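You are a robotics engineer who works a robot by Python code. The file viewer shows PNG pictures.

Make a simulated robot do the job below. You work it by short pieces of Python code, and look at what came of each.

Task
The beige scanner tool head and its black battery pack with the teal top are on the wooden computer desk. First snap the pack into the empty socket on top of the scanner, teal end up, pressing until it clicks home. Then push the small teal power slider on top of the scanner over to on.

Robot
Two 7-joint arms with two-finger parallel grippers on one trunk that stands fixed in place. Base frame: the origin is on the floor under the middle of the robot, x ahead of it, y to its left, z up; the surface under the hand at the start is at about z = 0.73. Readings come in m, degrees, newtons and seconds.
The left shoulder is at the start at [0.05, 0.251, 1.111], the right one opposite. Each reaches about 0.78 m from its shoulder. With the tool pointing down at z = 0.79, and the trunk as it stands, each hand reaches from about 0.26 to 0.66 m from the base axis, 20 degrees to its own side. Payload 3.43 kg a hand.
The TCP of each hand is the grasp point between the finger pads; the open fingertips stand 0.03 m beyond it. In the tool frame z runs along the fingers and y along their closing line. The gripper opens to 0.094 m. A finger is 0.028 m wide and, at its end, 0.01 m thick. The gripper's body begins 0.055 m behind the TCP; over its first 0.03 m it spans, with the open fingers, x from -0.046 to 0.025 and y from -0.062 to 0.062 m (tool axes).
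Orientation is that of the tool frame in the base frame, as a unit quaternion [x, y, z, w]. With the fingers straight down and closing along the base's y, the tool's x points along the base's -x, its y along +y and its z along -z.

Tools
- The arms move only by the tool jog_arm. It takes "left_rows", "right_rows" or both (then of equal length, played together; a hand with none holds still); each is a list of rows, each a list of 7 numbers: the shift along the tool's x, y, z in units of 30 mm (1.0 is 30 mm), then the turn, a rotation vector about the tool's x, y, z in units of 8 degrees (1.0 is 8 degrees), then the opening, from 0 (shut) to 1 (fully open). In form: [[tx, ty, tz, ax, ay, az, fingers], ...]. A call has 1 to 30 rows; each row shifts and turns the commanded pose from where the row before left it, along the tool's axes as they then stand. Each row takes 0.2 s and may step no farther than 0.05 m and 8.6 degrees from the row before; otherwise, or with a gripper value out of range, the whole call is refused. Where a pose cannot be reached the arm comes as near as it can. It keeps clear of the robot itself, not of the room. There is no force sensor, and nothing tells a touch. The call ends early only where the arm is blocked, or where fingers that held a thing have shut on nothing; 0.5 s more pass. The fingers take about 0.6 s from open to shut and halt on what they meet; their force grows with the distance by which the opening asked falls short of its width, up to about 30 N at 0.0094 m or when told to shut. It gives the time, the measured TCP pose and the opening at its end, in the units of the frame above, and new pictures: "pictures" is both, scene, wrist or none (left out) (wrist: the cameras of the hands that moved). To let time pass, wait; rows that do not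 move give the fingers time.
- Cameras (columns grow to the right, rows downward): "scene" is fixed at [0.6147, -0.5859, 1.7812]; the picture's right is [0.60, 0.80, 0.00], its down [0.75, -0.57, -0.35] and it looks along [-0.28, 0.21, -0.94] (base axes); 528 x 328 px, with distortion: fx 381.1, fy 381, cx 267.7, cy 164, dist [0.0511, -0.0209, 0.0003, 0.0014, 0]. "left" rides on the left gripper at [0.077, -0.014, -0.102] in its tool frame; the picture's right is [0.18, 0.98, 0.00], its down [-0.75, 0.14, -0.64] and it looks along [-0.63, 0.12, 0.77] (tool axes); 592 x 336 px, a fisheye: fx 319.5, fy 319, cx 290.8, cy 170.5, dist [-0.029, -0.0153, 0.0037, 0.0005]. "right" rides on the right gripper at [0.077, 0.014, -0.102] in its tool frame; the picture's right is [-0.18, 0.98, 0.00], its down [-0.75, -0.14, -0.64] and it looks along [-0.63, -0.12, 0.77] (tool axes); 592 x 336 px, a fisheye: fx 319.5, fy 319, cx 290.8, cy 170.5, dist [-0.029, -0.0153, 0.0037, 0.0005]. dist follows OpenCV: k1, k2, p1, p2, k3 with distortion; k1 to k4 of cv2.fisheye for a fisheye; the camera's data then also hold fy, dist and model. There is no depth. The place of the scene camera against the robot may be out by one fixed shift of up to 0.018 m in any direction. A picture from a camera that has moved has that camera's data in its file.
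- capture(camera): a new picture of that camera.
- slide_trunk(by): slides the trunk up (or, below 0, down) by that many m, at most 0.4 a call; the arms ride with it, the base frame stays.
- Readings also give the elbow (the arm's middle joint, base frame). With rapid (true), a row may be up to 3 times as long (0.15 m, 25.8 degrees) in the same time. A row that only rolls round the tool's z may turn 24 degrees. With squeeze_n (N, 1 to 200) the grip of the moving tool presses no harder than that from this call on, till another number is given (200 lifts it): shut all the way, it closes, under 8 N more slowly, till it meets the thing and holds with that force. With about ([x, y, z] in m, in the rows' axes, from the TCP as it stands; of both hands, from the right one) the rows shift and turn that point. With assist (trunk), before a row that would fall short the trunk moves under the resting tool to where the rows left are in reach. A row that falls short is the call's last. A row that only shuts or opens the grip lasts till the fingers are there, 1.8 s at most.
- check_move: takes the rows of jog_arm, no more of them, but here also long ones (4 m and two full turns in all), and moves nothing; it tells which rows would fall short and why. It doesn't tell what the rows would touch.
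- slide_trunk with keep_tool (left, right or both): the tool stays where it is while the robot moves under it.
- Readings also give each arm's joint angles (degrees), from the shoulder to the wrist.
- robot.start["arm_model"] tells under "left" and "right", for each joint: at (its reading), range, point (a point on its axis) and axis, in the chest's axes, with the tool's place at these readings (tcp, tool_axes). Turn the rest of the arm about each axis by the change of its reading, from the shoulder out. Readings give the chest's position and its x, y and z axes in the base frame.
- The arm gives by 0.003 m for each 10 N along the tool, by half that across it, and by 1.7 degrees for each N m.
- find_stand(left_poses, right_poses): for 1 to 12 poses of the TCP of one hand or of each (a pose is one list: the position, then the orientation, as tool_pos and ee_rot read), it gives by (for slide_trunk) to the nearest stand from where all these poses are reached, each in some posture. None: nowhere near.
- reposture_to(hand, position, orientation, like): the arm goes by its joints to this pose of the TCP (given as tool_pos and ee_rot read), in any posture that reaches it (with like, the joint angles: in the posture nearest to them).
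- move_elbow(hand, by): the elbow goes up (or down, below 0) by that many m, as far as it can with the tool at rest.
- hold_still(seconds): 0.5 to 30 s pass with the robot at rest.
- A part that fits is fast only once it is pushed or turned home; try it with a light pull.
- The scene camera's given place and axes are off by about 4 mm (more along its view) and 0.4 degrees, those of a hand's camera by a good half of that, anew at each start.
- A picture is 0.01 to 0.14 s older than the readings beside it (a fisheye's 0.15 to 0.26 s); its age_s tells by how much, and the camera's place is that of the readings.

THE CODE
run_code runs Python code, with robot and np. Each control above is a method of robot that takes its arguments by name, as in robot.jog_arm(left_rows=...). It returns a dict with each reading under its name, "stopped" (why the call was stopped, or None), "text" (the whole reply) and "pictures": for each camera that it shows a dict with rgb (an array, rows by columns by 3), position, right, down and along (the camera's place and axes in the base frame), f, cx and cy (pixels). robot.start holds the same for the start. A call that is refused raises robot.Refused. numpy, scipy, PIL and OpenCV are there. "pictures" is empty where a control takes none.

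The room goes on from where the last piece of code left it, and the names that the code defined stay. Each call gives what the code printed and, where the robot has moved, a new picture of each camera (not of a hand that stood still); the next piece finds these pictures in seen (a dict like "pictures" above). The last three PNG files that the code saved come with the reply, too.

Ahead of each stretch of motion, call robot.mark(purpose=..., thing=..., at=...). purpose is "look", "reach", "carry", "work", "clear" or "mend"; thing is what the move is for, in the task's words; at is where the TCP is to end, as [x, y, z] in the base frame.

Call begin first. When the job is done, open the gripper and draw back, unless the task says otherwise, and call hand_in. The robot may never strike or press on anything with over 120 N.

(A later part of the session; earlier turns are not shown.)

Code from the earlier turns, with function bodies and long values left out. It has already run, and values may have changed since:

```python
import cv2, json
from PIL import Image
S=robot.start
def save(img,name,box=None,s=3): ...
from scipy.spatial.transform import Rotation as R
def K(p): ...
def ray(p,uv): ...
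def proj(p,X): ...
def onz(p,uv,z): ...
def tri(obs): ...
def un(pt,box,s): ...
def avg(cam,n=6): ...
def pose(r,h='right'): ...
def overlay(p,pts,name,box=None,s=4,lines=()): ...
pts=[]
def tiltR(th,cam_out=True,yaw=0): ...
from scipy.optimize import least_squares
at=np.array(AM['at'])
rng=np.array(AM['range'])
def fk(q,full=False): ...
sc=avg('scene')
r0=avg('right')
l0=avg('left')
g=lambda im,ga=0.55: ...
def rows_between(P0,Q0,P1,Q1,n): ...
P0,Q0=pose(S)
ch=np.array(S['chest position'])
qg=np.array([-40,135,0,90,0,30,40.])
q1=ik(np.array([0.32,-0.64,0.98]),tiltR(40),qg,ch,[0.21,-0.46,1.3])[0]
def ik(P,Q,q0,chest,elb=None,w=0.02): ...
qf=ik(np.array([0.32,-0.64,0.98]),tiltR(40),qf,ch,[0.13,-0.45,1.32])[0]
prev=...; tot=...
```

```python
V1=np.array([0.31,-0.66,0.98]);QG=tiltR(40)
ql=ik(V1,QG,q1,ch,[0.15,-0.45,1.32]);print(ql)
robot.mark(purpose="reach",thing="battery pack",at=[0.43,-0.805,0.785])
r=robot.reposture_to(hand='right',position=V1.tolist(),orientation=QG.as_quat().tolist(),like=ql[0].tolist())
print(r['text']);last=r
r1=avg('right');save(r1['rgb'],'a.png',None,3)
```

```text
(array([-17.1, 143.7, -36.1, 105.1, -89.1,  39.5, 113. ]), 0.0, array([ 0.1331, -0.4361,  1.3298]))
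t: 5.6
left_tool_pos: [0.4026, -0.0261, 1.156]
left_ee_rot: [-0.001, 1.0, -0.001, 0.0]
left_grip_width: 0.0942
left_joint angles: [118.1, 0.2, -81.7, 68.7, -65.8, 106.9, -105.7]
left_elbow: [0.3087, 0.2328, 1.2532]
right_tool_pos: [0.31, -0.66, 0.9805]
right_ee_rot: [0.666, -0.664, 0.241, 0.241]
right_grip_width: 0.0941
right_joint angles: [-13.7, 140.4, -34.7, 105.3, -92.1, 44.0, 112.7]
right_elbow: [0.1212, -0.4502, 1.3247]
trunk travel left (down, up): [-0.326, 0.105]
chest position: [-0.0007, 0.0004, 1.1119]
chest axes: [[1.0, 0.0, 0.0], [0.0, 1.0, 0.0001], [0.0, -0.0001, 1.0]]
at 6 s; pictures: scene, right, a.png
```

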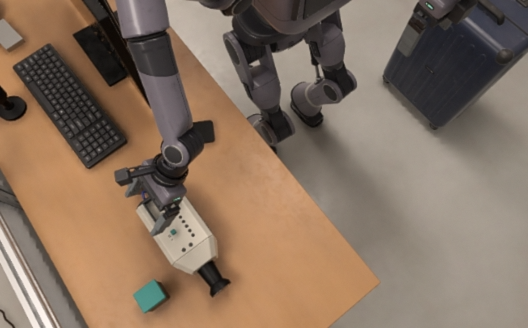

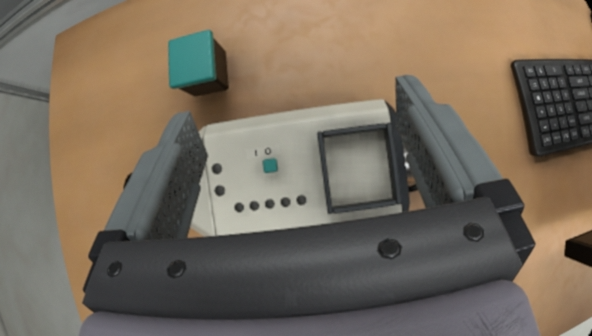

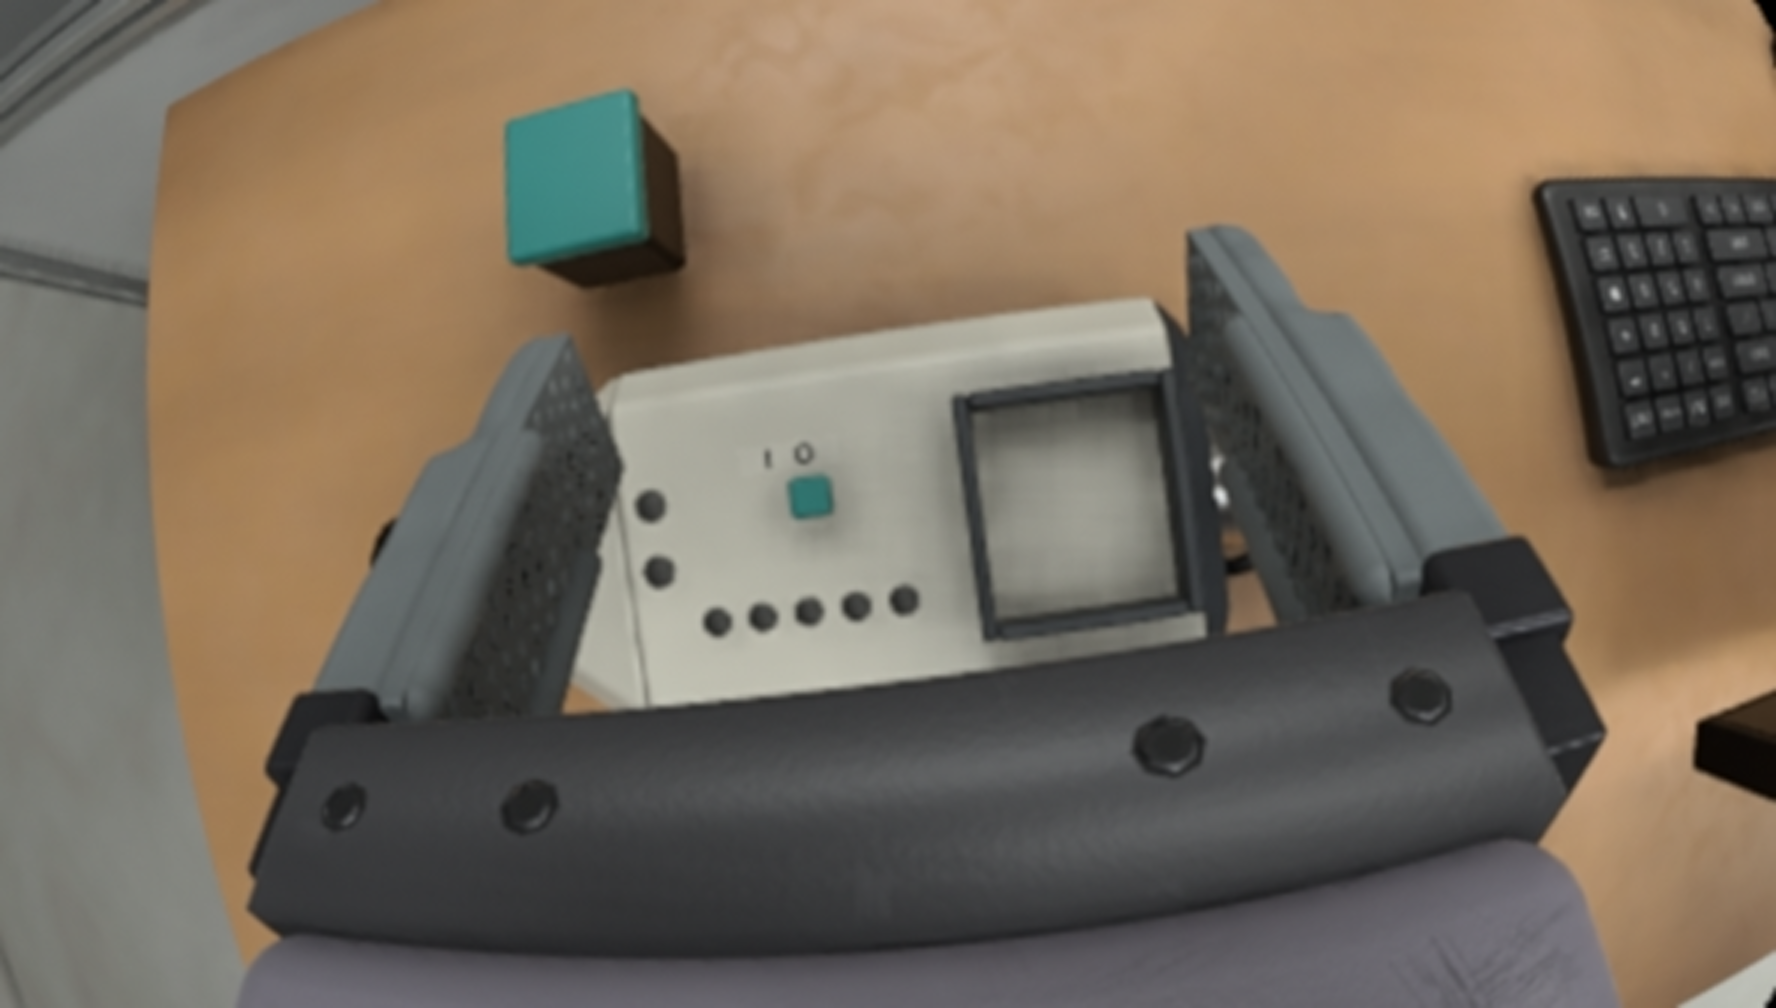

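```python
def blob(p,uv,rad):
    im=p['rgb'].astype(float).mean(2);u,v=uv
    for _ in range(4):
        ys,xs=np.mgrid[0:im.shape[0],0:im.shape[1]];d=np.hypot(xs-u,ys-v)
        bg=np.percentile(im[d<rad+1],80);w=np.clip(bg-im-0.2*(bg-im[d<rad].min()),0,None)*(d<rad)
        u,v=(w*xs).sum()/w.sum(),(w*ys).sum()/w.sum()
    return np.array([u,v])
dots={'d1':((492,469),(535,133),(904,599)),'d2':((514,500),(554,188),(856,605)),'d3':((536,532),(574,242),(809,611)),'d4':((558,563),(594,297),(763,616)),'d5':((581,596),(614,351),(717,622)),'b1':((565,663),(578,432),(659,571)),'b2':((516,699),(510,456),(650,505)),'I':((433,627),(427,330),(768,458))}
D={}
for k,(a,b,c) in dots.items():
    D[k]={'sc':blob(sc,un(a,(110,150),7),2.4),'r0':blob(r0,un(b,(60,0),7),3.6),'r1':blob(r1,un(c,(0,0),3),6.5)}
    print(k,*tri([(r0,D[k]['r0']),(r1,D[k]['r1'])]))
save(g(r1['rgb'],.7),'a.png',(305,110,420,225),10)
save(g(r1['rgb'],.7),'b.png',(155,20,245,110),12)
print({a:b for a,b in r1.items() if a!='rgb'})
print('monitor',tri([(sc,(152,108.3)),(r1,un((1698,720),(0,0),3))]))
```

```text
d1 [ 0.3214 -0.6299  0.8231] [0.0005939985820067392, 0.0005939985820066681]
d2 [ 0.3359 -0.6298  0.8229] [0.0007450495200512783, 0.0007450495200511854]
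d3 [ 0.3503 -0.63    0.8225] [0.0009875204546816237, 0.0009875204546816085]
d4 [ 0.3648 -0.63    0.8224] [0.0010420314115270042, 0.0010420314115271725]
d5 [ 0.3794 -0.63    0.8222] [0.0011813707773672948, 0.0011813707773673228]
b1 [ 0.3962 -0.6478  0.8213] [0.00129942508722794, 0.0012994250872280378]
b2 [ 0.3965 -0.6687  0.8205] [0.0012280165143553116, 0.0012280165143553408]
I [ 0.3573 -0.678   0.8196] [0.0006032034863168965, 0.0006032034863169229]
{'position': array([ 0.2945, -0.6546,  1.1068]), 'right': array([-0.9835,  0.1393, -0.1151]), 'down': array([0.1393, 0.9902, 0.0075]), 'along': array([ 0.115 , -0.0086, -0.9933]), 'f': 319.5, 'cx': 290.8, 'cy': 170.5, 'fy': 319.0, 'dist': array([-0.029 , -0.0153,  0.0037,  0.0005]), 'model': 'fisheye', 'age_s': 0.225}
monitor (array([-0.005 , -0.5271,  0.8007]), [0.006551191964836916, 0.006551191964836931])
at 6 s; pictures: a.png, b.png
```

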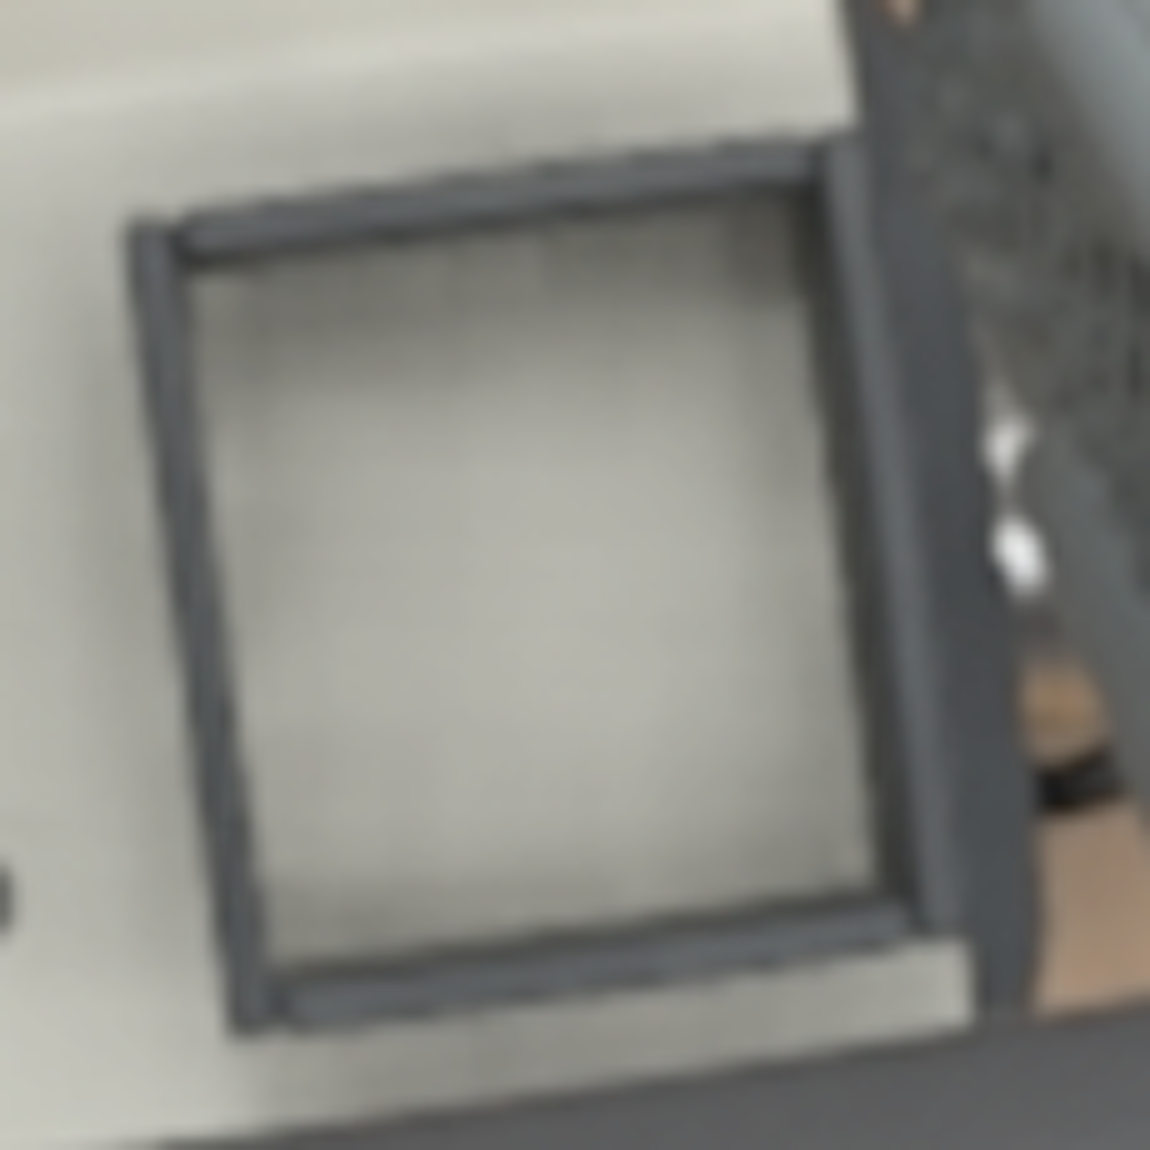

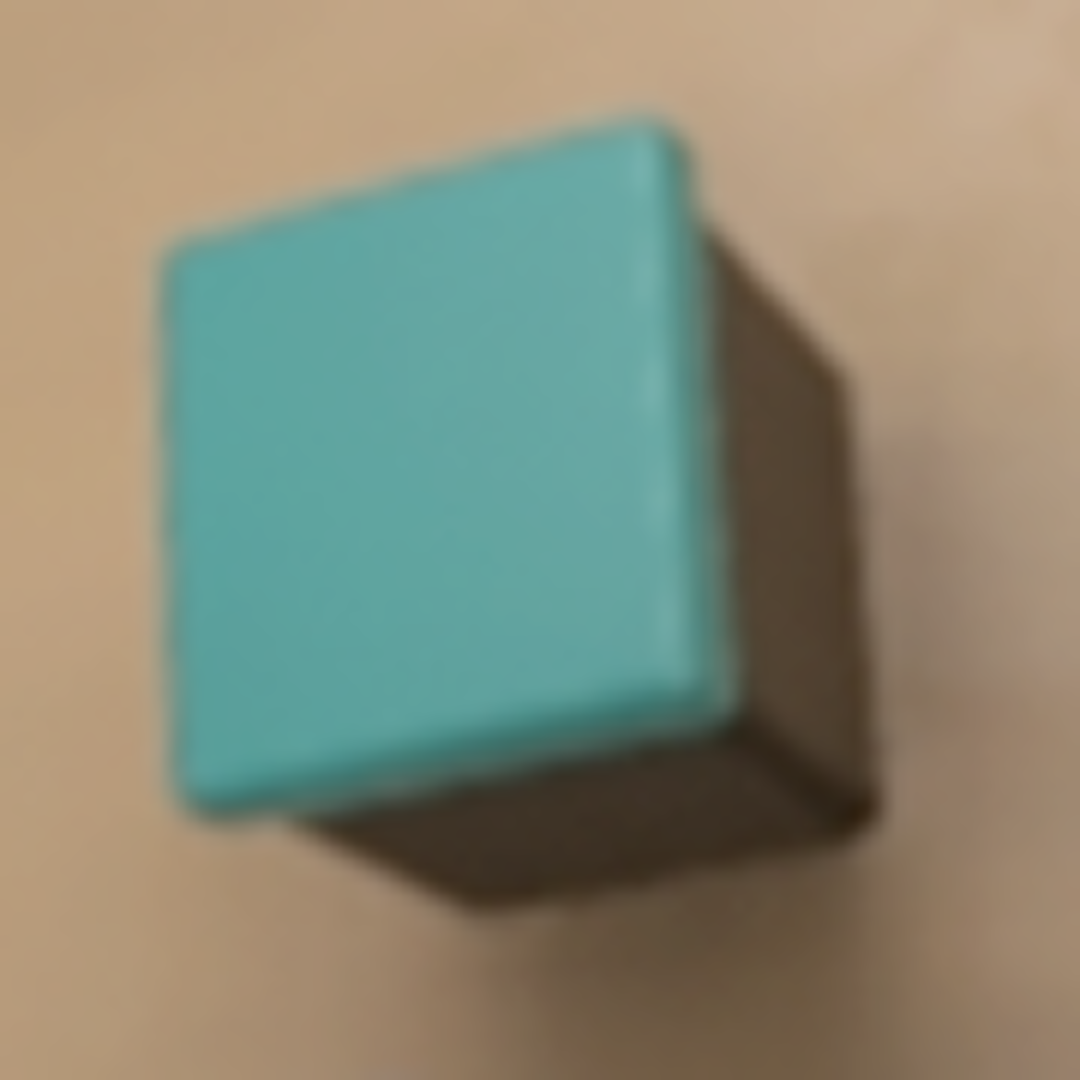

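```python
def corr(p,dp,dr):
    # offsets in the camera's own axes
    M=np.stack([p['right'],p['down'],p['along']],1);U,_,Vt=np.linalg.svd(M);M=U@Vt
    q=dict(p);q['position']=p['position']+M@dp;M2=M@R.from_rotvec(dr).as_matrix()
    q['right'],q['down'],q['along']=M2.T;return q
views={'sc':sc,'r0':r0,'r1':r1}
uS=lambda a:un(a,(110,150),7);u0=lambda a:un(a,(60,0),7);uP=lambda a:un(a,(155,20),12);uK=lambda a:un(a,(305,110),10)
def rect(c,yaw,hx,hy,z,sx,sy): 
    return np.array([c[0]+np.cos(yaw)*sx*hx-np.sin(yaw)*sy*hy,c[1]+np.sin(yaw)*sx*hx+np.cos(yaw)*sy*hy,z])
par=dict(hp=np.zeros(3),hr=np.zeros(3),sp=np.zeros(3),sr=np.zeros(3),zt=[.82],zd=[.73],pc=[.43,-.8],py=[0.],cap=[.025,.03],zc=[.786],body=[.023,.028],kc=[.273,-.653],ky=[0.],ko=[.029,.034],zk=[.835])
for k in D: par[k]=tri([(r0,D[k]['r0']),(r1,D[k]['r1'])])[0][:2]
def pack_(d): return np.concatenate([np.array(v,float) for v in d.values()])
def unp(x,d):
    o={};i=0
    for k,v in d.items(): o[k]=x[i:i+len(v)];i+=len(v)
    return o
def cams(p): return {k:(corr(v,p['sp'],p['sr']) if k.startswith('sc') else corr(v,p['hp'],p['hr'])) for k,v in views.items()}
obs=[('cap',-1,1,'sc',uS((308,902)),1),('cap',1,1,'sc',uS((390,1026)),1),('cap',1,-1,'sc',uS((239,1143)),1),('cap',-1,-1,'sc',uS((160,1015)),1),
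('cap',-1,1,'r0',u0((292,527)),1),('cap',1,1,'r0',u0((355,697)),1),('cap',1,-1,'r0',u0((220,749)),1),('cap',-1,-1,'r0',u0((148,600)),1),
('cap',1,-1,'r1',uP((160,250)),.7),('cap',-1,-1,'r1',uP((668,105)),.7),('cap',-1,1,'r1',uP((710,690)),.7),('cap',1,1,'r1',uP((172,803)),.7),
('body',1,1,'r1',uP((475,918)),.7),('body',-1,1,'r1',uP((884,828)),.7),('body',-1,-1,'r1',uP((850,365)),.7),
('body',1,1,'sc',uS((420,1030)),1.5),('body',1,1,'r0',u0((443,585)),1.5),
('k',1,-1,'r1',uK((125,222)),.5),('k',1,1,'r1',uK((230,1040)),.5),('k',-1,-1,'r1',uK((868,130)),.7),('k',-1,1,'r1',uK((965,937)),.7),
('k',1,-1,'r0',u0((283,158)),.7),('k',1,-1,'sc',uS((323,512)),1)]
def res(x):
    p=unp(x,par);C=cams(p);r=[p['hp']/.002,p['hr']/np.radians(.25),p['sp']/.012,p['sr']/np.radians(.4),(p['zd']-.73)/.004]
    for k in D:
        for v in D[k]: r.append((proj(C[v],[*p[k],p['zt'][0]+(0 if k=='I' else .001)])[0]-D[k][v])/.35)
    for t,sx,sy,v,uv,sg in obs:
        X={'cap':lambda:rect(p['pc'],p['py'][0],*p['cap'],p['zc'][0],sx,sy),'body':lambda:rect(p['pc'],p['py'][0],*p['body'],p['zd'][0],sx,sy),'k':lambda:rect(p['kc'],p['ky'][0],*p['ko'],p['zk'][0],sx,sy)}[t]()
        r.append((proj(C[v],X)[0]-uv)/sg)
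    return np.concatenate(r)
s=least_squares(res,pack_(par),x_scale=.001);F=unp(s.x,par);print(s.cost)
for k,v in F.items(): print(k,v)
C=cams(F)
for a in [(188,275),(270,972),(878,888),(795,190)]: print('inner',onz(C['r1'],uK(a),F['zt'][0]))
print('slider',tri([(C['sc'],uS((441,572))),(C['r0'],u0((432,277))),(C['r1'],un((810,496),(0,0),3))]))
for a in [(618,379),(800,340),(1152,298),(615,412),(1000,352)]: print(onz(C['r1'],un(a,(0,0),3),0.81))
```

```text
10.936904353015612
hp [-0.0003  0.0011  0.0006]
hr [-0.0038 -0.0043 -0.004 ]
sp [ 0.0079 -0.0007 -0.0025]
sr [-0.0022  0.0032  0.0033]
zt [0.8316]
zd [0.731]
pc [ 0.4281 -0.7957]
py [-0.0066]
cap [0.027  0.0297]
zc [0.7955]
body [0.0238 0.0271]
kc [ 0.2704 -0.6496]
ky [-0.0067]
ko [0.0306 0.0331]
zk [0.8509]
d1 [ 0.3228 -0.629 ]
d2 [ 0.3368 -0.6289]
d3 [ 0.3509 -0.6289]
d4 [ 0.365  -0.6289]
d5 [ 0.3792 -0.6289]
b1 [ 0.3953 -0.646 ]
b2 [ 0.3954 -0.6661]
I [ 0.3572 -0.6751]
inner [ 0.2963 -0.6799  0.8316]
inner [ 0.2974 -0.6192  0.8316]
inner [ 0.2435 -0.6191  0.8316]
inner [ 0.2425 -0.6802  0.8316]
slider (array([ 0.3445, -0.6624,  0.841 ]), [0.0003132991079800465, 0.00017584345644126552, 0.0004677299124626111])
[ 0.4095 -0.7108  0.81  ]
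[ 0.3466 -0.7128  0.81  ]
[ 0.2339 -0.7104  0.81  ]
[ 0.4118 -0.7     0.81  ]
[ 0.2847 -0.6994  0.81  ]
at 6 s; pictures: none, as the robot has not moved
```

```python
def boxlines(P,Q,x,y,z):
    L=[]
    for zz in z: L.append(P+Q.apply([[x[0],y[0],zz],[x[1],y[0],zz],[x[1],y[1],zz],[x[0],y[1],zz]]))
    for xx in x:
        for yy in y: L.append(P+Q.apply([[xx,yy,z[0]],[xx,yy,z[1]]]))
    return L
cs=dict(C['sc']);cs['rgb']=g(sc['rgb'],.6)
L=[]
for h in('left','right'): L+=boxlines(*pose(S,h),(-.046,.025),(-.062,.062),(-.055,-.085))
overlay(cs,pts,'a.png',(215,40,325,150),9,L)
overlay(cs,pts,'b.png',(385,0,485,70),11,L)
s1=avg('scene');c1=corr(s1,F['sp'],F['sr']);c1['rgb']=g(s1['rgb'],.6)
overlay(c1,[],'c.png',(105,130,215,245),9,boxlines(*pose(last),(-.046,.025),(-.062,.062),(-.055,-.085)))
```

```text
at 6 s; pictures: a.png, b.png, c.png
```

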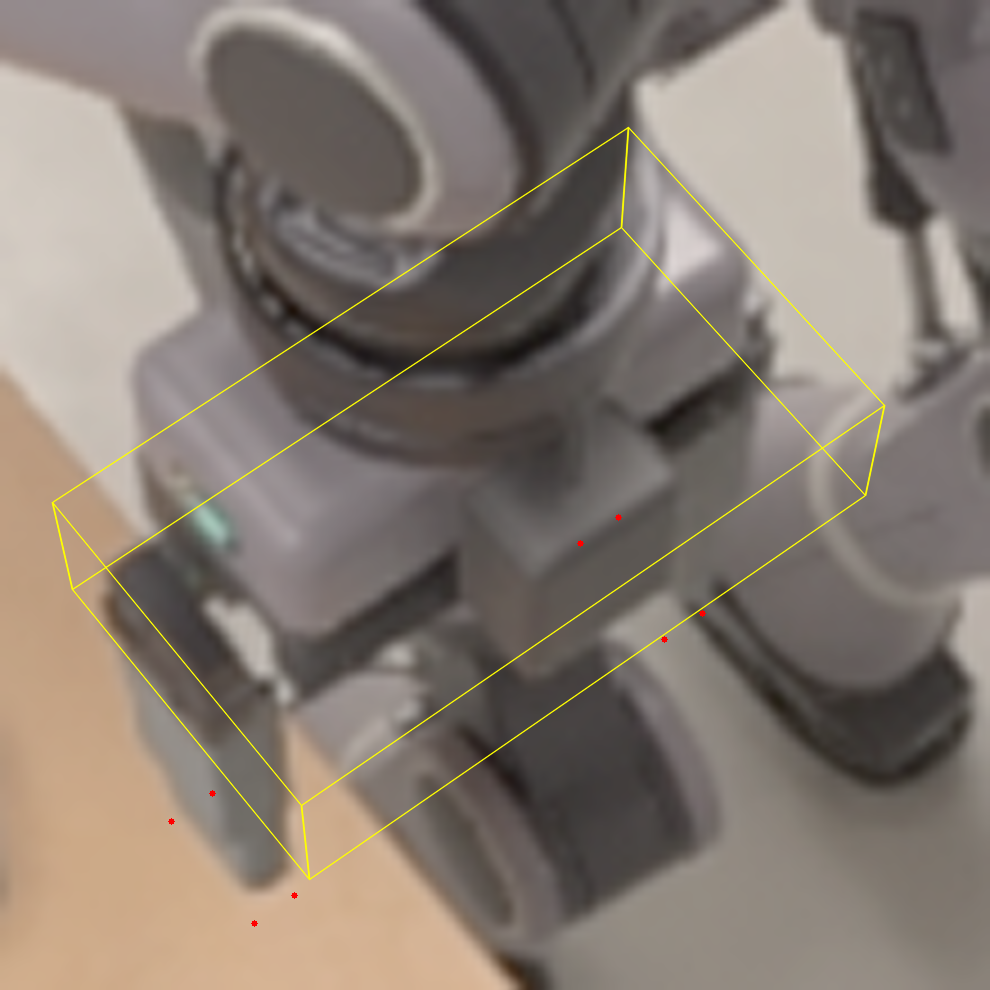

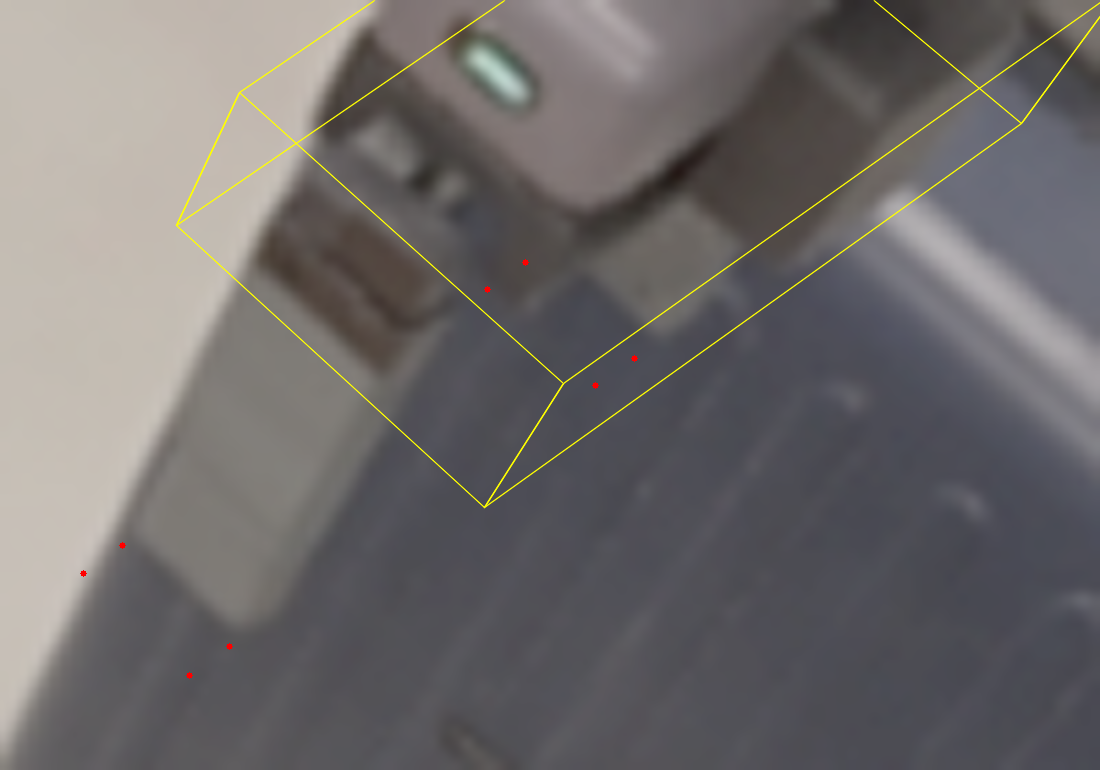

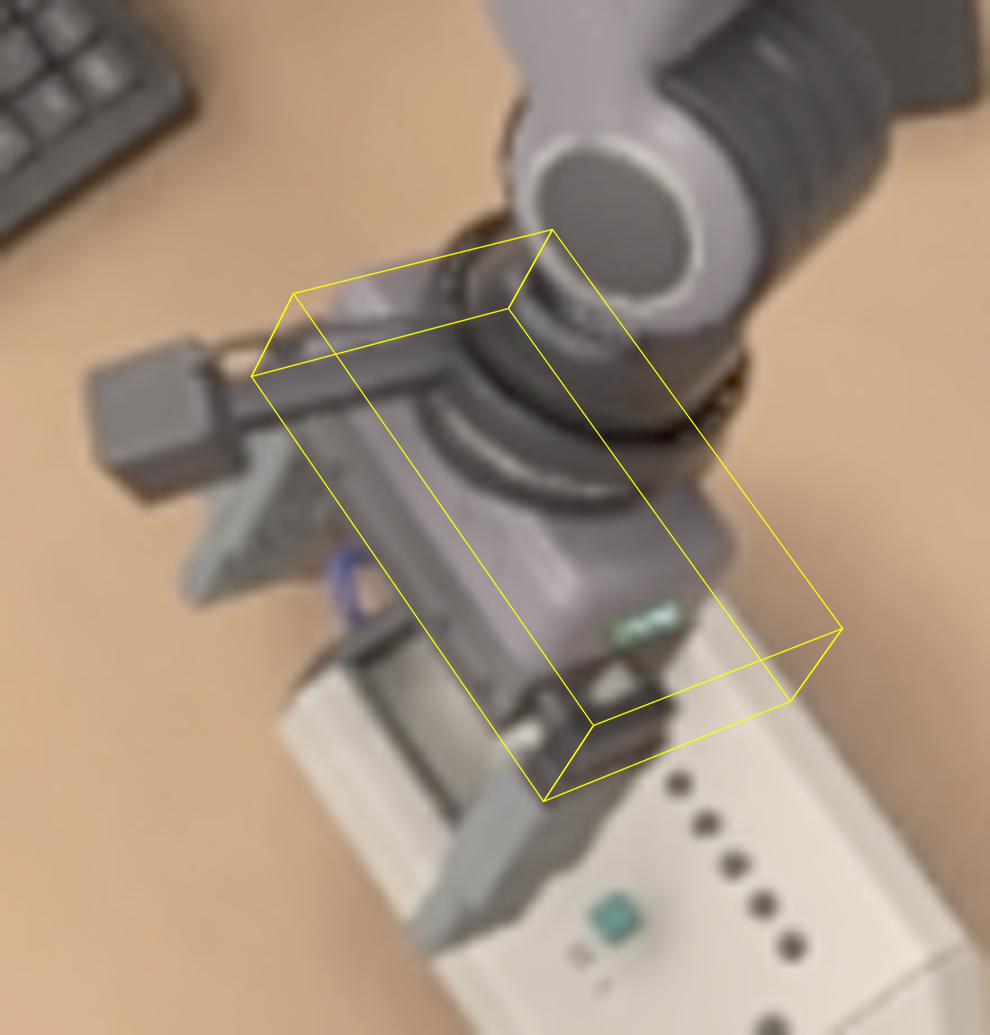

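```python
for z in (0.805,0.81,0.815,0.82,0.825,0.83):
    print(z,'side near',onz(C['r0'],u0((812,392)),z),'far',onz(C['r1'],un((618,379),(0,0),3),z),'| top near',onz(C['r0'],u0((757,413)),z),'far',onz(C['r1'],un((615,412),(0,0),3),z))
for th in (36,38,40):
  for T in ((-.795,.788),(-.798,.792),(-.80,.794)):
    t=np.radians(th);print(th,T,[round(-((y-T[0])*-np.cos(t)+(z-T[1])*np.sin(t))-.046,4) for y,z in ((-.709,.816),(-.696,.831))], ik(np.array([.428,*T]),tiltR(th),q1,ch+[0,0,-.21])[:2])
def path_rows(P0,Q0,poses,grip):
    out=[];P,Q=np.array(P0),Q0
    for i,(P1,Q1) in enumerate(poses):
        gr=grip[i] if hasattr(grip,'__len__') else grip
        out.append([float(v) for v in list(Q.inv().apply(np.array(P1)-P)/.03)+list(np.degrees((Q.inv()*Q1).as_rotvec())/8)+[gr]]);P,Q=np.array(P1),Q1
    return out
def line(P0,Q0,P1,Q1,n,ease=True):
    rv=(Q0.inv()*Q1).as_rotvec();o=[]
    for i in range(1,n+1):
        s=i/n
        if ease: s=s*s*(3-2*s)
        o.append((np.array(P0)+(np.array(P1)-P0)*s,Q0*R.from_rotvec(rv*s)))
    return o
for th in (38,39,40):
  for z in (0.99,1.0,1.01,1.02):
    print(th,z,robot.check_move(right_rows=path_rows(V1,QG,line(V1,QG,[.428,-.798,z],tiltR(th),8),1))['text'][:130])
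```

```text
0.805 side near [ 0.4098 -0.5976  0.805 ] far [ 0.4114 -0.7118  0.805 ] | top near [ 0.4109 -0.6131  0.805 ] far [ 0.4138 -0.7007  0.805 ]
0.81 side near [ 0.4085 -0.5953  0.81  ] far [ 0.4095 -0.7108  0.81  ] | top near [ 0.4096 -0.6107  0.81  ] far [ 0.4118 -0.7     0.81  ]
0.815 side near [ 0.4073 -0.5931  0.815 ] far [ 0.4076 -0.7098  0.815 ] | top near [ 0.4084 -0.6083  0.815 ] far [ 0.4099 -0.6992  0.815 ]
0.82 side near [ 0.406  -0.5908  0.82  ] far [ 0.4056 -0.7089  0.82  ] | top near [ 0.4071 -0.6059  0.82  ] far [ 0.4079 -0.6984  0.82  ]
0.825 side near [ 0.4047 -0.5885  0.825 ] far [ 0.4037 -0.7079  0.825 ] | top near [ 0.4058 -0.6034  0.825 ] far [ 0.4059 -0.6976  0.825 ]
0.83 side near [ 0.4035 -0.5863  0.83  ] far [ 0.4018 -0.7069  0.83  ] | top near [ 0.4045 -0.601   0.83  ] far [ 0.404  -0.6968  0.83  ]
36 (-0.795, 0.788) [np.float64(0.0071), np.float64(0.0088)] (array([-61.6, 128.4,   2.7,  29.7, -55.6,  58.1,  58.9]), 0.0)
36 (-0.798, 0.792) [np.float64(0.0119), np.float64(0.0136)] (array([-63.1, 128.5,   3.6,  26.9, -54.3,  59.1,  57. ]), 0.0)
36 (-0.8, 0.794) [np.float64(0.0147), np.float64(0.0164)] (array([-64.3, 128.6,   4.3,  24.9, -53.4,  59.7,  55.8]), 0.0)
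38 (-0.795, 0.788) [np.float64(0.0045), np.float64(0.0055)] (array([-59.2, 128.7,   0.5,  33.7, -58.6,  55.8,  62.5]), 0.0)
38 (-0.798, 0.792) [np.float64(0.0094), np.float64(0.0104)] (array([-60.3, 128.7,   1.2,  31.4, -57.5,  56.6,  60.9]), 0.0)
38 (-0.8, 0.794) [np.float64(0.0122), np.float64(0.0132)] (array([-61.2, 128.7,   1.8,  29.8, -56.8,  57.1,  59.8]), 0.0)
40 (-0.795, 0.788) [np.float64(0.0019), np.float64(0.0022)] (array([-57.4, 129.1,  -1.7,  37.1, -61.3,  53.7,  66.1]), 0.0)
40 (-0.798, 0.792) [np.float64(0.0068), np.float64(0.0071)] (array([-58.2, 129. ,  -1. ,  35.1, -60.4,  54.4,  64.5]), 0.0)
40 (-0.8, 0.794) [np.float64(0.0096), np.float64(0.0099)] (array([-58.9, 129. ,  -0.5,  33.7, -59.8,  54.8,  63.5]), 0.0)
38 0.99 every row is in reach
38 1.0 every row is in reach
38 1.01 every row is in reach
38 1.02 every row is in reach
39 0.99 every row is in reach
39 1.0 every row is in reach
39 1.01 every row is in reach
39 1.02 every row is in reach
40 0.99 every row is in reach
40 1.0 every row is in reach
40 1.01 every row is in reach
40 1.02 every row is in reach
at 6 s; pictures: scene
```

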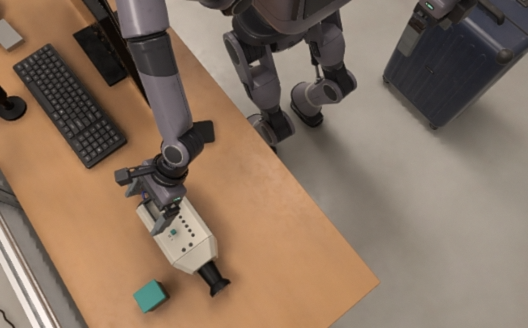

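```python
QG=tiltR(37,True,-0.3)
cmd=[V1.copy(),tiltR(40)]
def go(poses,grip,check=True,**kw):
    global last
    rows=path_rows(cmd[0],cmd[1],poses,grip)
    if check:
        c=robot.check_move(right_rows=rows)['text']
        assert 'every row' in c,c
    last=robot.jog_arm(right_rows=rows,**kw)
    cmd[0],cmd[1]=np.array(poses[-1][0]),poses[-1][1]
    rep();return last
def rep():
    P,Q=pose(last)
    print('t',last['t'],'stopped',last['stopped'],'pos',P,'err',P-cmd[0],'rot err',np.degrees((Q*cmd[1].inv()).as_rotvec()),'grip',last['right_grip_width'],'elbow',last['right_elbow'],last['right_joint angles'],last['chest position'])
def trunk(by):
    global last
    last=robot.slide_trunk(by=by);cmd[0]=cmd[0]+[0,0,by];rep()
robot.mark(purpose="reach",thing="battery pack",at=[0.428,-0.798,0.791])
go(line(*cmd,[.428,-.798,.99],QG,7),1)
r2=avg('right')
if last['stopped'] is None and np.linalg.norm(pose(last)[0]-cmd[0])<.004:
    trunk(-0.145)
    r3=avg('right');save(g(r3['rgb'],.7),'b.png',(150,40,450,260),5)
save(g(r2['rgb'],.7),'a.png',(250,90,450,250),6)
```

```text
t 7.5 stopped None pos [ 0.4278 -0.7973  0.9908] err [-0.0002  0.0007  0.0008] rot err [-0.023   0.2557 -0.2128] grip 0.0941 elbow [0.2198, -0.4893, 1.173] [-63.2, 126.3, 11.2, 29.8, -65.1, 59.0, 61.5] [-0.0007, 0.0004, 1.1119]
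t 9.8 stopped None pos [ 0.4275 -0.7981  0.8458] err [-0.0005 -0.0001  0.0008] rot err [-0.0999  0.2304 -0.0333] grip 0.0941 elbow [0.2198, -0.4886, 1.0328] [-62.6, 126.5, 10.1, 30.5, -64.7, 58.6, 61.8] [0.0001, -0.0004, 0.9655]
at 10 s; pictures: scene, right, left, b.png, a.png
```

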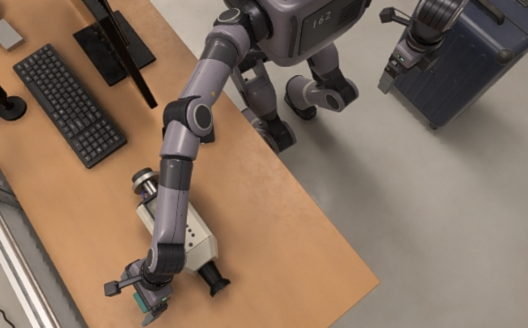

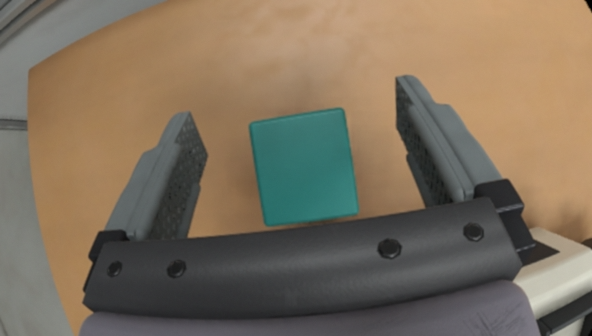

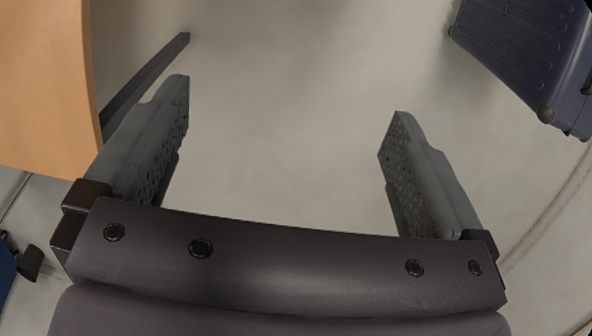

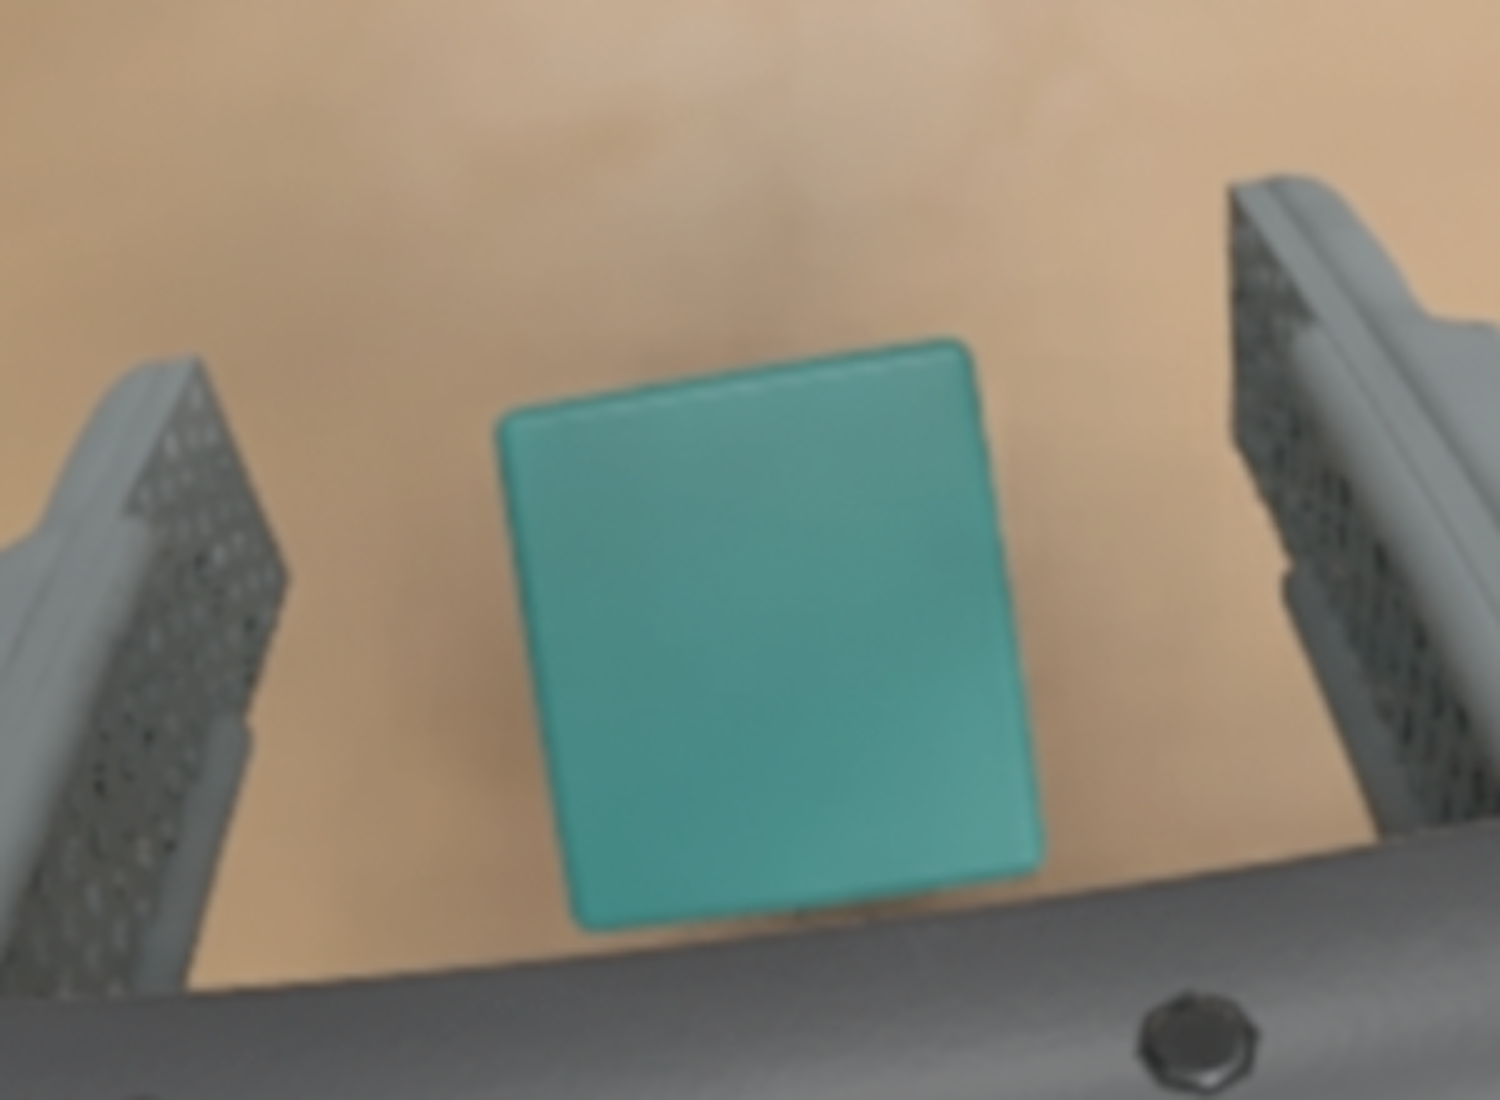

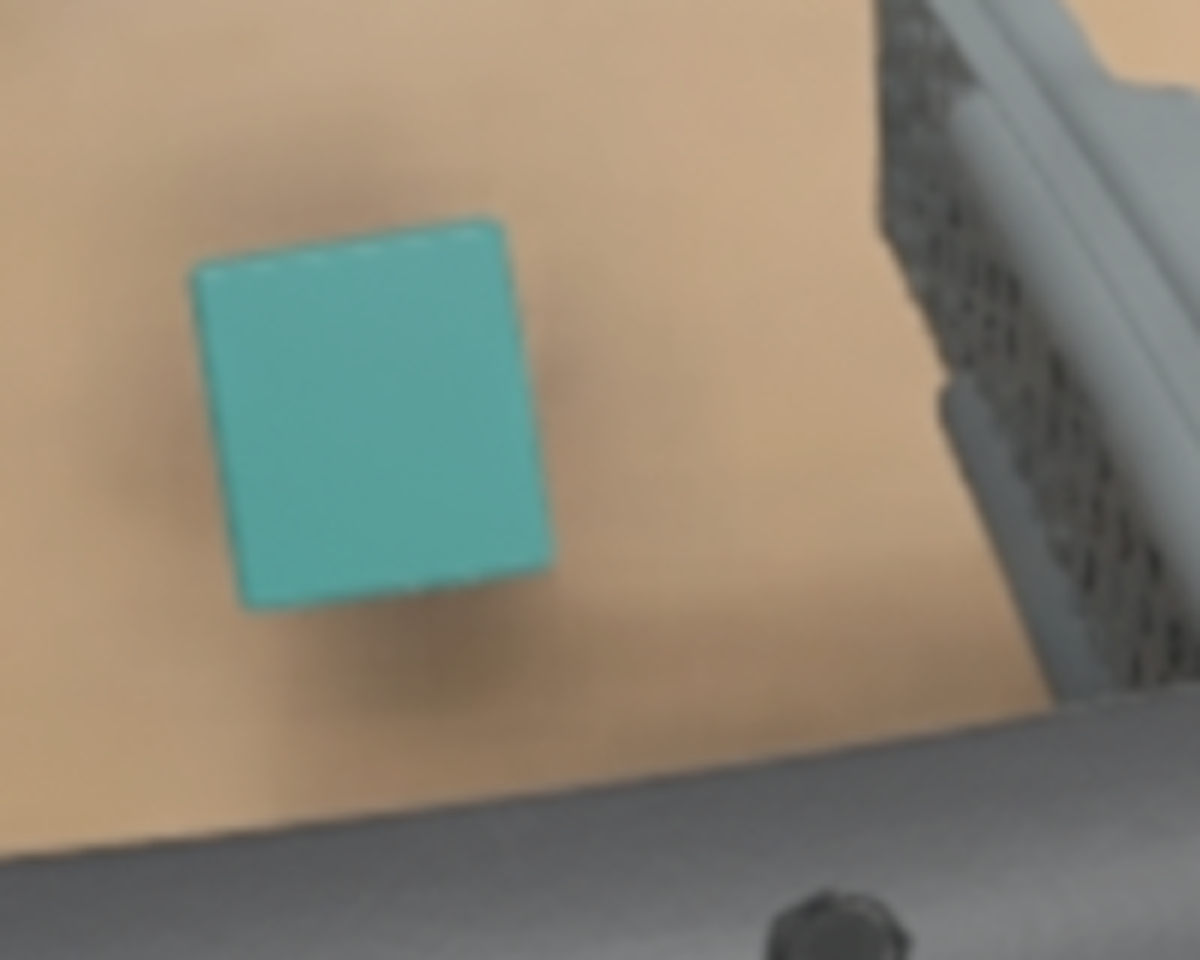

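```python
views['r2']=r2;views['r3']=r3
u2=lambda a:un(a,(250,90),6);u3=lambda a:un(a,(150,40),5)
obs+=[('cap',1,-1,'r2',u2((188,262)),.5),('cap',-1,-1,'r2',u2((503,213)),.5),('cap',-1,1,'r2',u2((556,572)),.5),('cap',1,1,'r2',u2((239,616)),.5),
('cap',1,-1,'r3',u3((492,412)),.5),('cap',-1,-1,'r3',u3((969,333)),.5),('cap',-1,1,'r3',u3((1049,874)),.5),('cap',1,1,'r3',u3((571,938)),.5)]
s=least_squares(res,pack_(par),x_scale=.001);F=unp(s.x,par);print(s.cost)
for k,v in F.items(): print(k,v)
C=cams(F)
# fingertip corners seen by the hand camera, in tool axes
P,Q=pose(last)
for cam in (r3,C['r3']):
  for a in [(198,355),(290,577),(1228,186),(1233,438)]:
    o,d=ray(cam,u3(a));o=Q.inv().apply(o-P);d=Q.inv().apply(d);print(o+d*(.03-o[2])/d[2])
print(robot.check_move(right_rows=path_rows(*cmd,line(*cmd,[.428,-.798,.791],QG,4),1))['text'])
```

```text
63.46329644987039
hp [-0.0049 -0.0066 -0.003 ]
hr [-0.0175  0.0037 -0.0211]
sp [0.004  0.0036 0.0026]
sr [ 0.0006  0.0015 -0.0052]
zt [0.8347]
zd [0.736]
pc [ 0.4307 -0.7948]
py [0.0182]
cap [0.0268 0.03  ]
zc [0.8027]
body [0.0239 0.0264]
kc [ 0.2714 -0.6549]
ky [0.0126]
ko [0.0309 0.0335]
zk [0.8525]
d1 [ 0.3238 -0.6331]
d2 [ 0.3378 -0.6327]
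d3 [ 0.3519 -0.6326]
d4 [ 0.366  -0.6323]
d5 [ 0.3801 -0.6321]
b1 [ 0.3966 -0.6489]
b2 [ 0.3969 -0.669 ]
I [ 0.3589 -0.6786]
[ 0.0135 -0.0483  0.03  ]
[-0.0144 -0.0481  0.03  ]
[0.0133 0.0508 0.03  ]
[-0.0149  0.0509  0.03  ]
[ 0.0181 -0.0524  0.03  ]
[-0.01   -0.0519  0.03  ]
[0.0204 0.0462 0.03  ]
[-0.0077  0.047   0.03  ]
right hand would fall short: row 3 (row 3: joint 1 at its end (1 is at the shoulder); short by 0.007 m and 0.0 degrees; another posture of the arm reaches the last pose; with assist the robot looks for a place from which the rows are in reach)
at 10 s; pictures: scene
```

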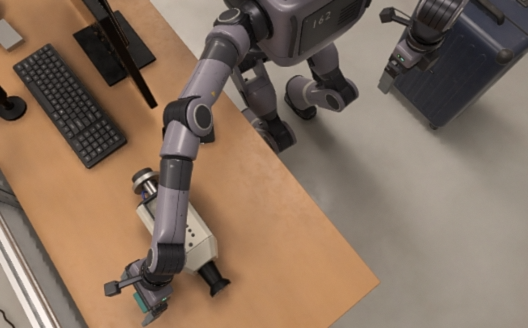

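```python
for v in ('r0','r1','r2','r3'):
    for z in (.79,.8):
        X=np.array([onz(views[v],o[4],z) for o in obs if o[0]=='cap' and o[3]==v]);sg=np.array([o[1:3] for o in obs if o[0]=='cap' and o[3]==v])
        ex=(X*sg[:,:1]).sum(0)/2;ey=(X*sg[:,1:]).sum(0)/2
        print(v,z,X.mean(0),ex[:2],ey[:2])
P3,Q3=pose(last)
tipobs=[((1,-1),(198,355)),((-1,-1),(290,577)),((1,1),(1228,186)),((-1,1),(1233,438))]
par['tip']=[.014,.049,.03]
for v in ('r0','r1','r2','r3'): par['n'+v]=np.zeros(6)
def cams(p): return {k:(corr(v,p['sp'],p['sr']) if k.startswith('sc') else corr(v,p['hp']+p['n'+k][:3],p['hr']+p['n'+k][3:])) for k,v in views.items()}
def res2(x):
    p=unp(x,par);r=[res(x)]
    for v in views:
        if v[0]=='r': r+=[p['n'+v][:3]/.0007,p['n'+v][3:]/np.radians(.15)]
    c=corr(r3,p['hp'],p['hr']);t=p['tip']
    for (sx,sy),a in tipobs: r.append((proj(c,P3+Q3.apply([sx*t[0],sy*t[1],t[2]]))[0]-u3(a))/.7)
    r.append((t-[.014,.048,.03])/[.0005,.002,.001])
    return np.concatenate(r)
s=least_squares(res2,pack_(par),x_scale=.001);F=unp(s.x,par);print(s.cost)
for k,v in F.items(): print(k,v)
C=cams(F)
```

```text
r0 0.79 [ 0.4269 -0.7935  0.79  ] [ 0.0529 -0.0018] [-0.0024  0.0584]
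r0 0.8 [ 0.4241 -0.7852  0.8   ] [ 0.0519 -0.0018] [-0.0024  0.0572]
r1 0.79 [ 0.4279 -0.8009  0.79  ] [ 0.0555 -0.0012] [0.0005 0.0606]
r1 0.8 [ 0.4237 -0.7962  0.8   ] [ 0.0537 -0.0012] [0.0005 0.0587]
r2 0.79 [ 0.4287 -0.793   0.79  ] [ 0.0552 -0.0003] [0.0005 0.0622]
r2 0.8 [ 0.4282 -0.7932  0.8   ] [ 0.0535 -0.0003] [0.0005 0.0603]
r3 0.79 [ 0.4281 -0.7898  0.79  ] [ 0.0567 -0.    ] [0.0003 0.0633]
r3 0.8 [ 0.4273 -0.7901  0.8   ] [ 0.0536 -0.    ] [0.0003 0.0598]
22.9588710141476
hp [-0.0008 -0.0012  0.0012]
hr [-0.0059 -0.0025 -0.006 ]
sp [0.0065 0.0017 0.0049]
sr [-0.0005  0.0032  0.0012]
zt [0.8324]
zd [0.7343]
pc [ 0.4284 -0.7922]
py [0.002]
cap [0.0268 0.0299]
zc [0.7989]
body [0.0236 0.0267]
kc [ 0.2712 -0.6497]
ky [0.0007]
ko [0.0305 0.0331]
zk [0.8507]
d1 [ 0.3234 -0.6286]
d2 [ 0.3374 -0.6285]
d3 [ 0.3514 -0.6284]
d4 [ 0.3655 -0.6283]
d5 [ 0.3795 -0.6282]
b1 [ 0.3957 -0.6452]
b2 [ 0.3958 -0.6652]
I [ 0.3579 -0.6743]
tip [0.0139 0.0489 0.0296]
nr0 [-0.0001  0.0002  0.     -0.0015 -0.0008  0.0003]
nr1 [-0.0004  0.0011 -0.     -0.0042 -0.0017 -0.0045]
nr2 [ 0.0007  0.0001  0.0001 -0.0005  0.0029 -0.0003]
nr3 [-0.0001 -0.0012  0.0001  0.0032 -0.0002  0.0005]
at 10 s; pictures: none, as the robot has not moved
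```

```python
r3b=avg('right');print(np.abs(r3b['rgb'].astype(float)-r3['rgb']).mean(), r3b['position']-r3['position'], r3b['along']-r3['along'])
def campose_in_tool(p,P,Q): return Q.inv().apply(p['position']-P),Q.inv().apply(p['right']),Q.inv().apply(p['along'])
print(campose_in_tool(r3,P3,Q3));print(campose_in_tool(r0,*pose(S)));print(campose_in_tool(r1,V1,tiltR(40)));print(campose_in_tool(r2,np.array([.428,-.798,.99]),QG))
def ortho(p,z,x0,x1,y0,y1,res=.001):
    xs=np.arange(x0,x1,res);ys=np.arange(y1,y0,-res);X,Y=np.meshgrid(xs,ys)
    u=proj(p,np.stack([X.ravel(),Y.ravel(),np.full(X.size,z)],1)).reshape(*X.shape,2).astype(np.float32)
    return cv2.remap(p['rgb'],u[...,0],u[...,1],cv2.INTER_CUBIC)
ims=[ortho(v,.732,0,.8,-1.1,-.55) for v in (r0,r1,r2,r3)]
Image.fromarray(np.vstack([np.hstack(ims[:2]),np.hstack(ims[2:])])).save('a.png')
for nm,v in (('r0',r0),('r1',r1),('sc',sc)):
    X=np.array([onz(v,D[k][nm],.832) for k in ('d1','d2','d3','d4','d5')]);print(nm,np.degrees(np.polyfit(X[:,0],X[:,1],1)[0]),X.mean(0))
def edge_x(p,ys):
    o=[]
    for y in ys:
        xs=np.arange(.70,.79,.0002);u=proj(p,np.stack([xs,np.full_like(xs,y),np.full_like(xs,.732)],1)).astype(np.float32)
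        c=cv2.remap(p['rgb'].astype(np.float32),u[None,:,0],u[None,:,1],cv2.INTER_LINEAR)[0];v=c[:,0]-c[:,2]
        o.append(xs[np.argmax(v<(v[:30].mean()+v[-30:].mean())/2)])
    return np.array(o)
for nm,v in (('r1',r1),('r2',r2),('r3',r3)): print(nm,edge_x(v,[-.95,-.9,-.85,-.8,-.75,-.7,-.65]))
for nm,v in (('r0',r0),('sc',sc),('l0',l0)): print(nm,edge_x(v,[-.6,-.55,-.5,-.45,-.4,-.35,-.33]))
```

```text
0.5279218951093951 [0. 0. 0.] [0. 0. 0.]
(array([ 0.0757,  0.0139, -0.1019]), array([-0.1852,  0.9827,  0.0008]), array([-0.6318, -0.1196,  0.7659]))
(array([ 0.0776,  0.0147, -0.1009]), array([-0.1852,  0.9827,  0.0015]), array([-0.6303, -0.1198,  0.7671]))
(array([ 0.0774,  0.0155, -0.1006]), array([-0.1807,  0.9835, -0.0014]), array([-0.6319, -0.115 ,  0.7664]))
(array([ 0.0776,  0.014 , -0.1025]), array([-0.183 ,  0.9831, -0.0049]), array([-0.6312, -0.1137,  0.7672]))
r0 0.6662166935417712 [ 0.3482 -0.6247  0.832 ]
r1 -0.3721429592419982 [ 0.3494 -0.6308  0.832 ]
sc 0.48952536223935805 [ 0.3437 -0.6363  0.832 ]
r1 [0.7452 0.7458 0.7468 0.747  0.7474 0.748  0.7484]
r2 [0.7486 0.7488 0.7486 0.7484 0.7    0.7026 0.7   ]
r3 [0.7466 0.7466 0.7466 0.7468 0.7468 0.7472 0.7   ]
r0 [0.7418 0.7418 0.742  0.7418 0.7414 0.742  0.7418]
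sc [0.7    0.7066 0.7438 0.747  0.7458 0.7458 0.7458]
l0 [0.7472 0.7466 0.747  0.7466 0.7472 0.7104 0.7084]
at 10 s; pictures: a.png
```

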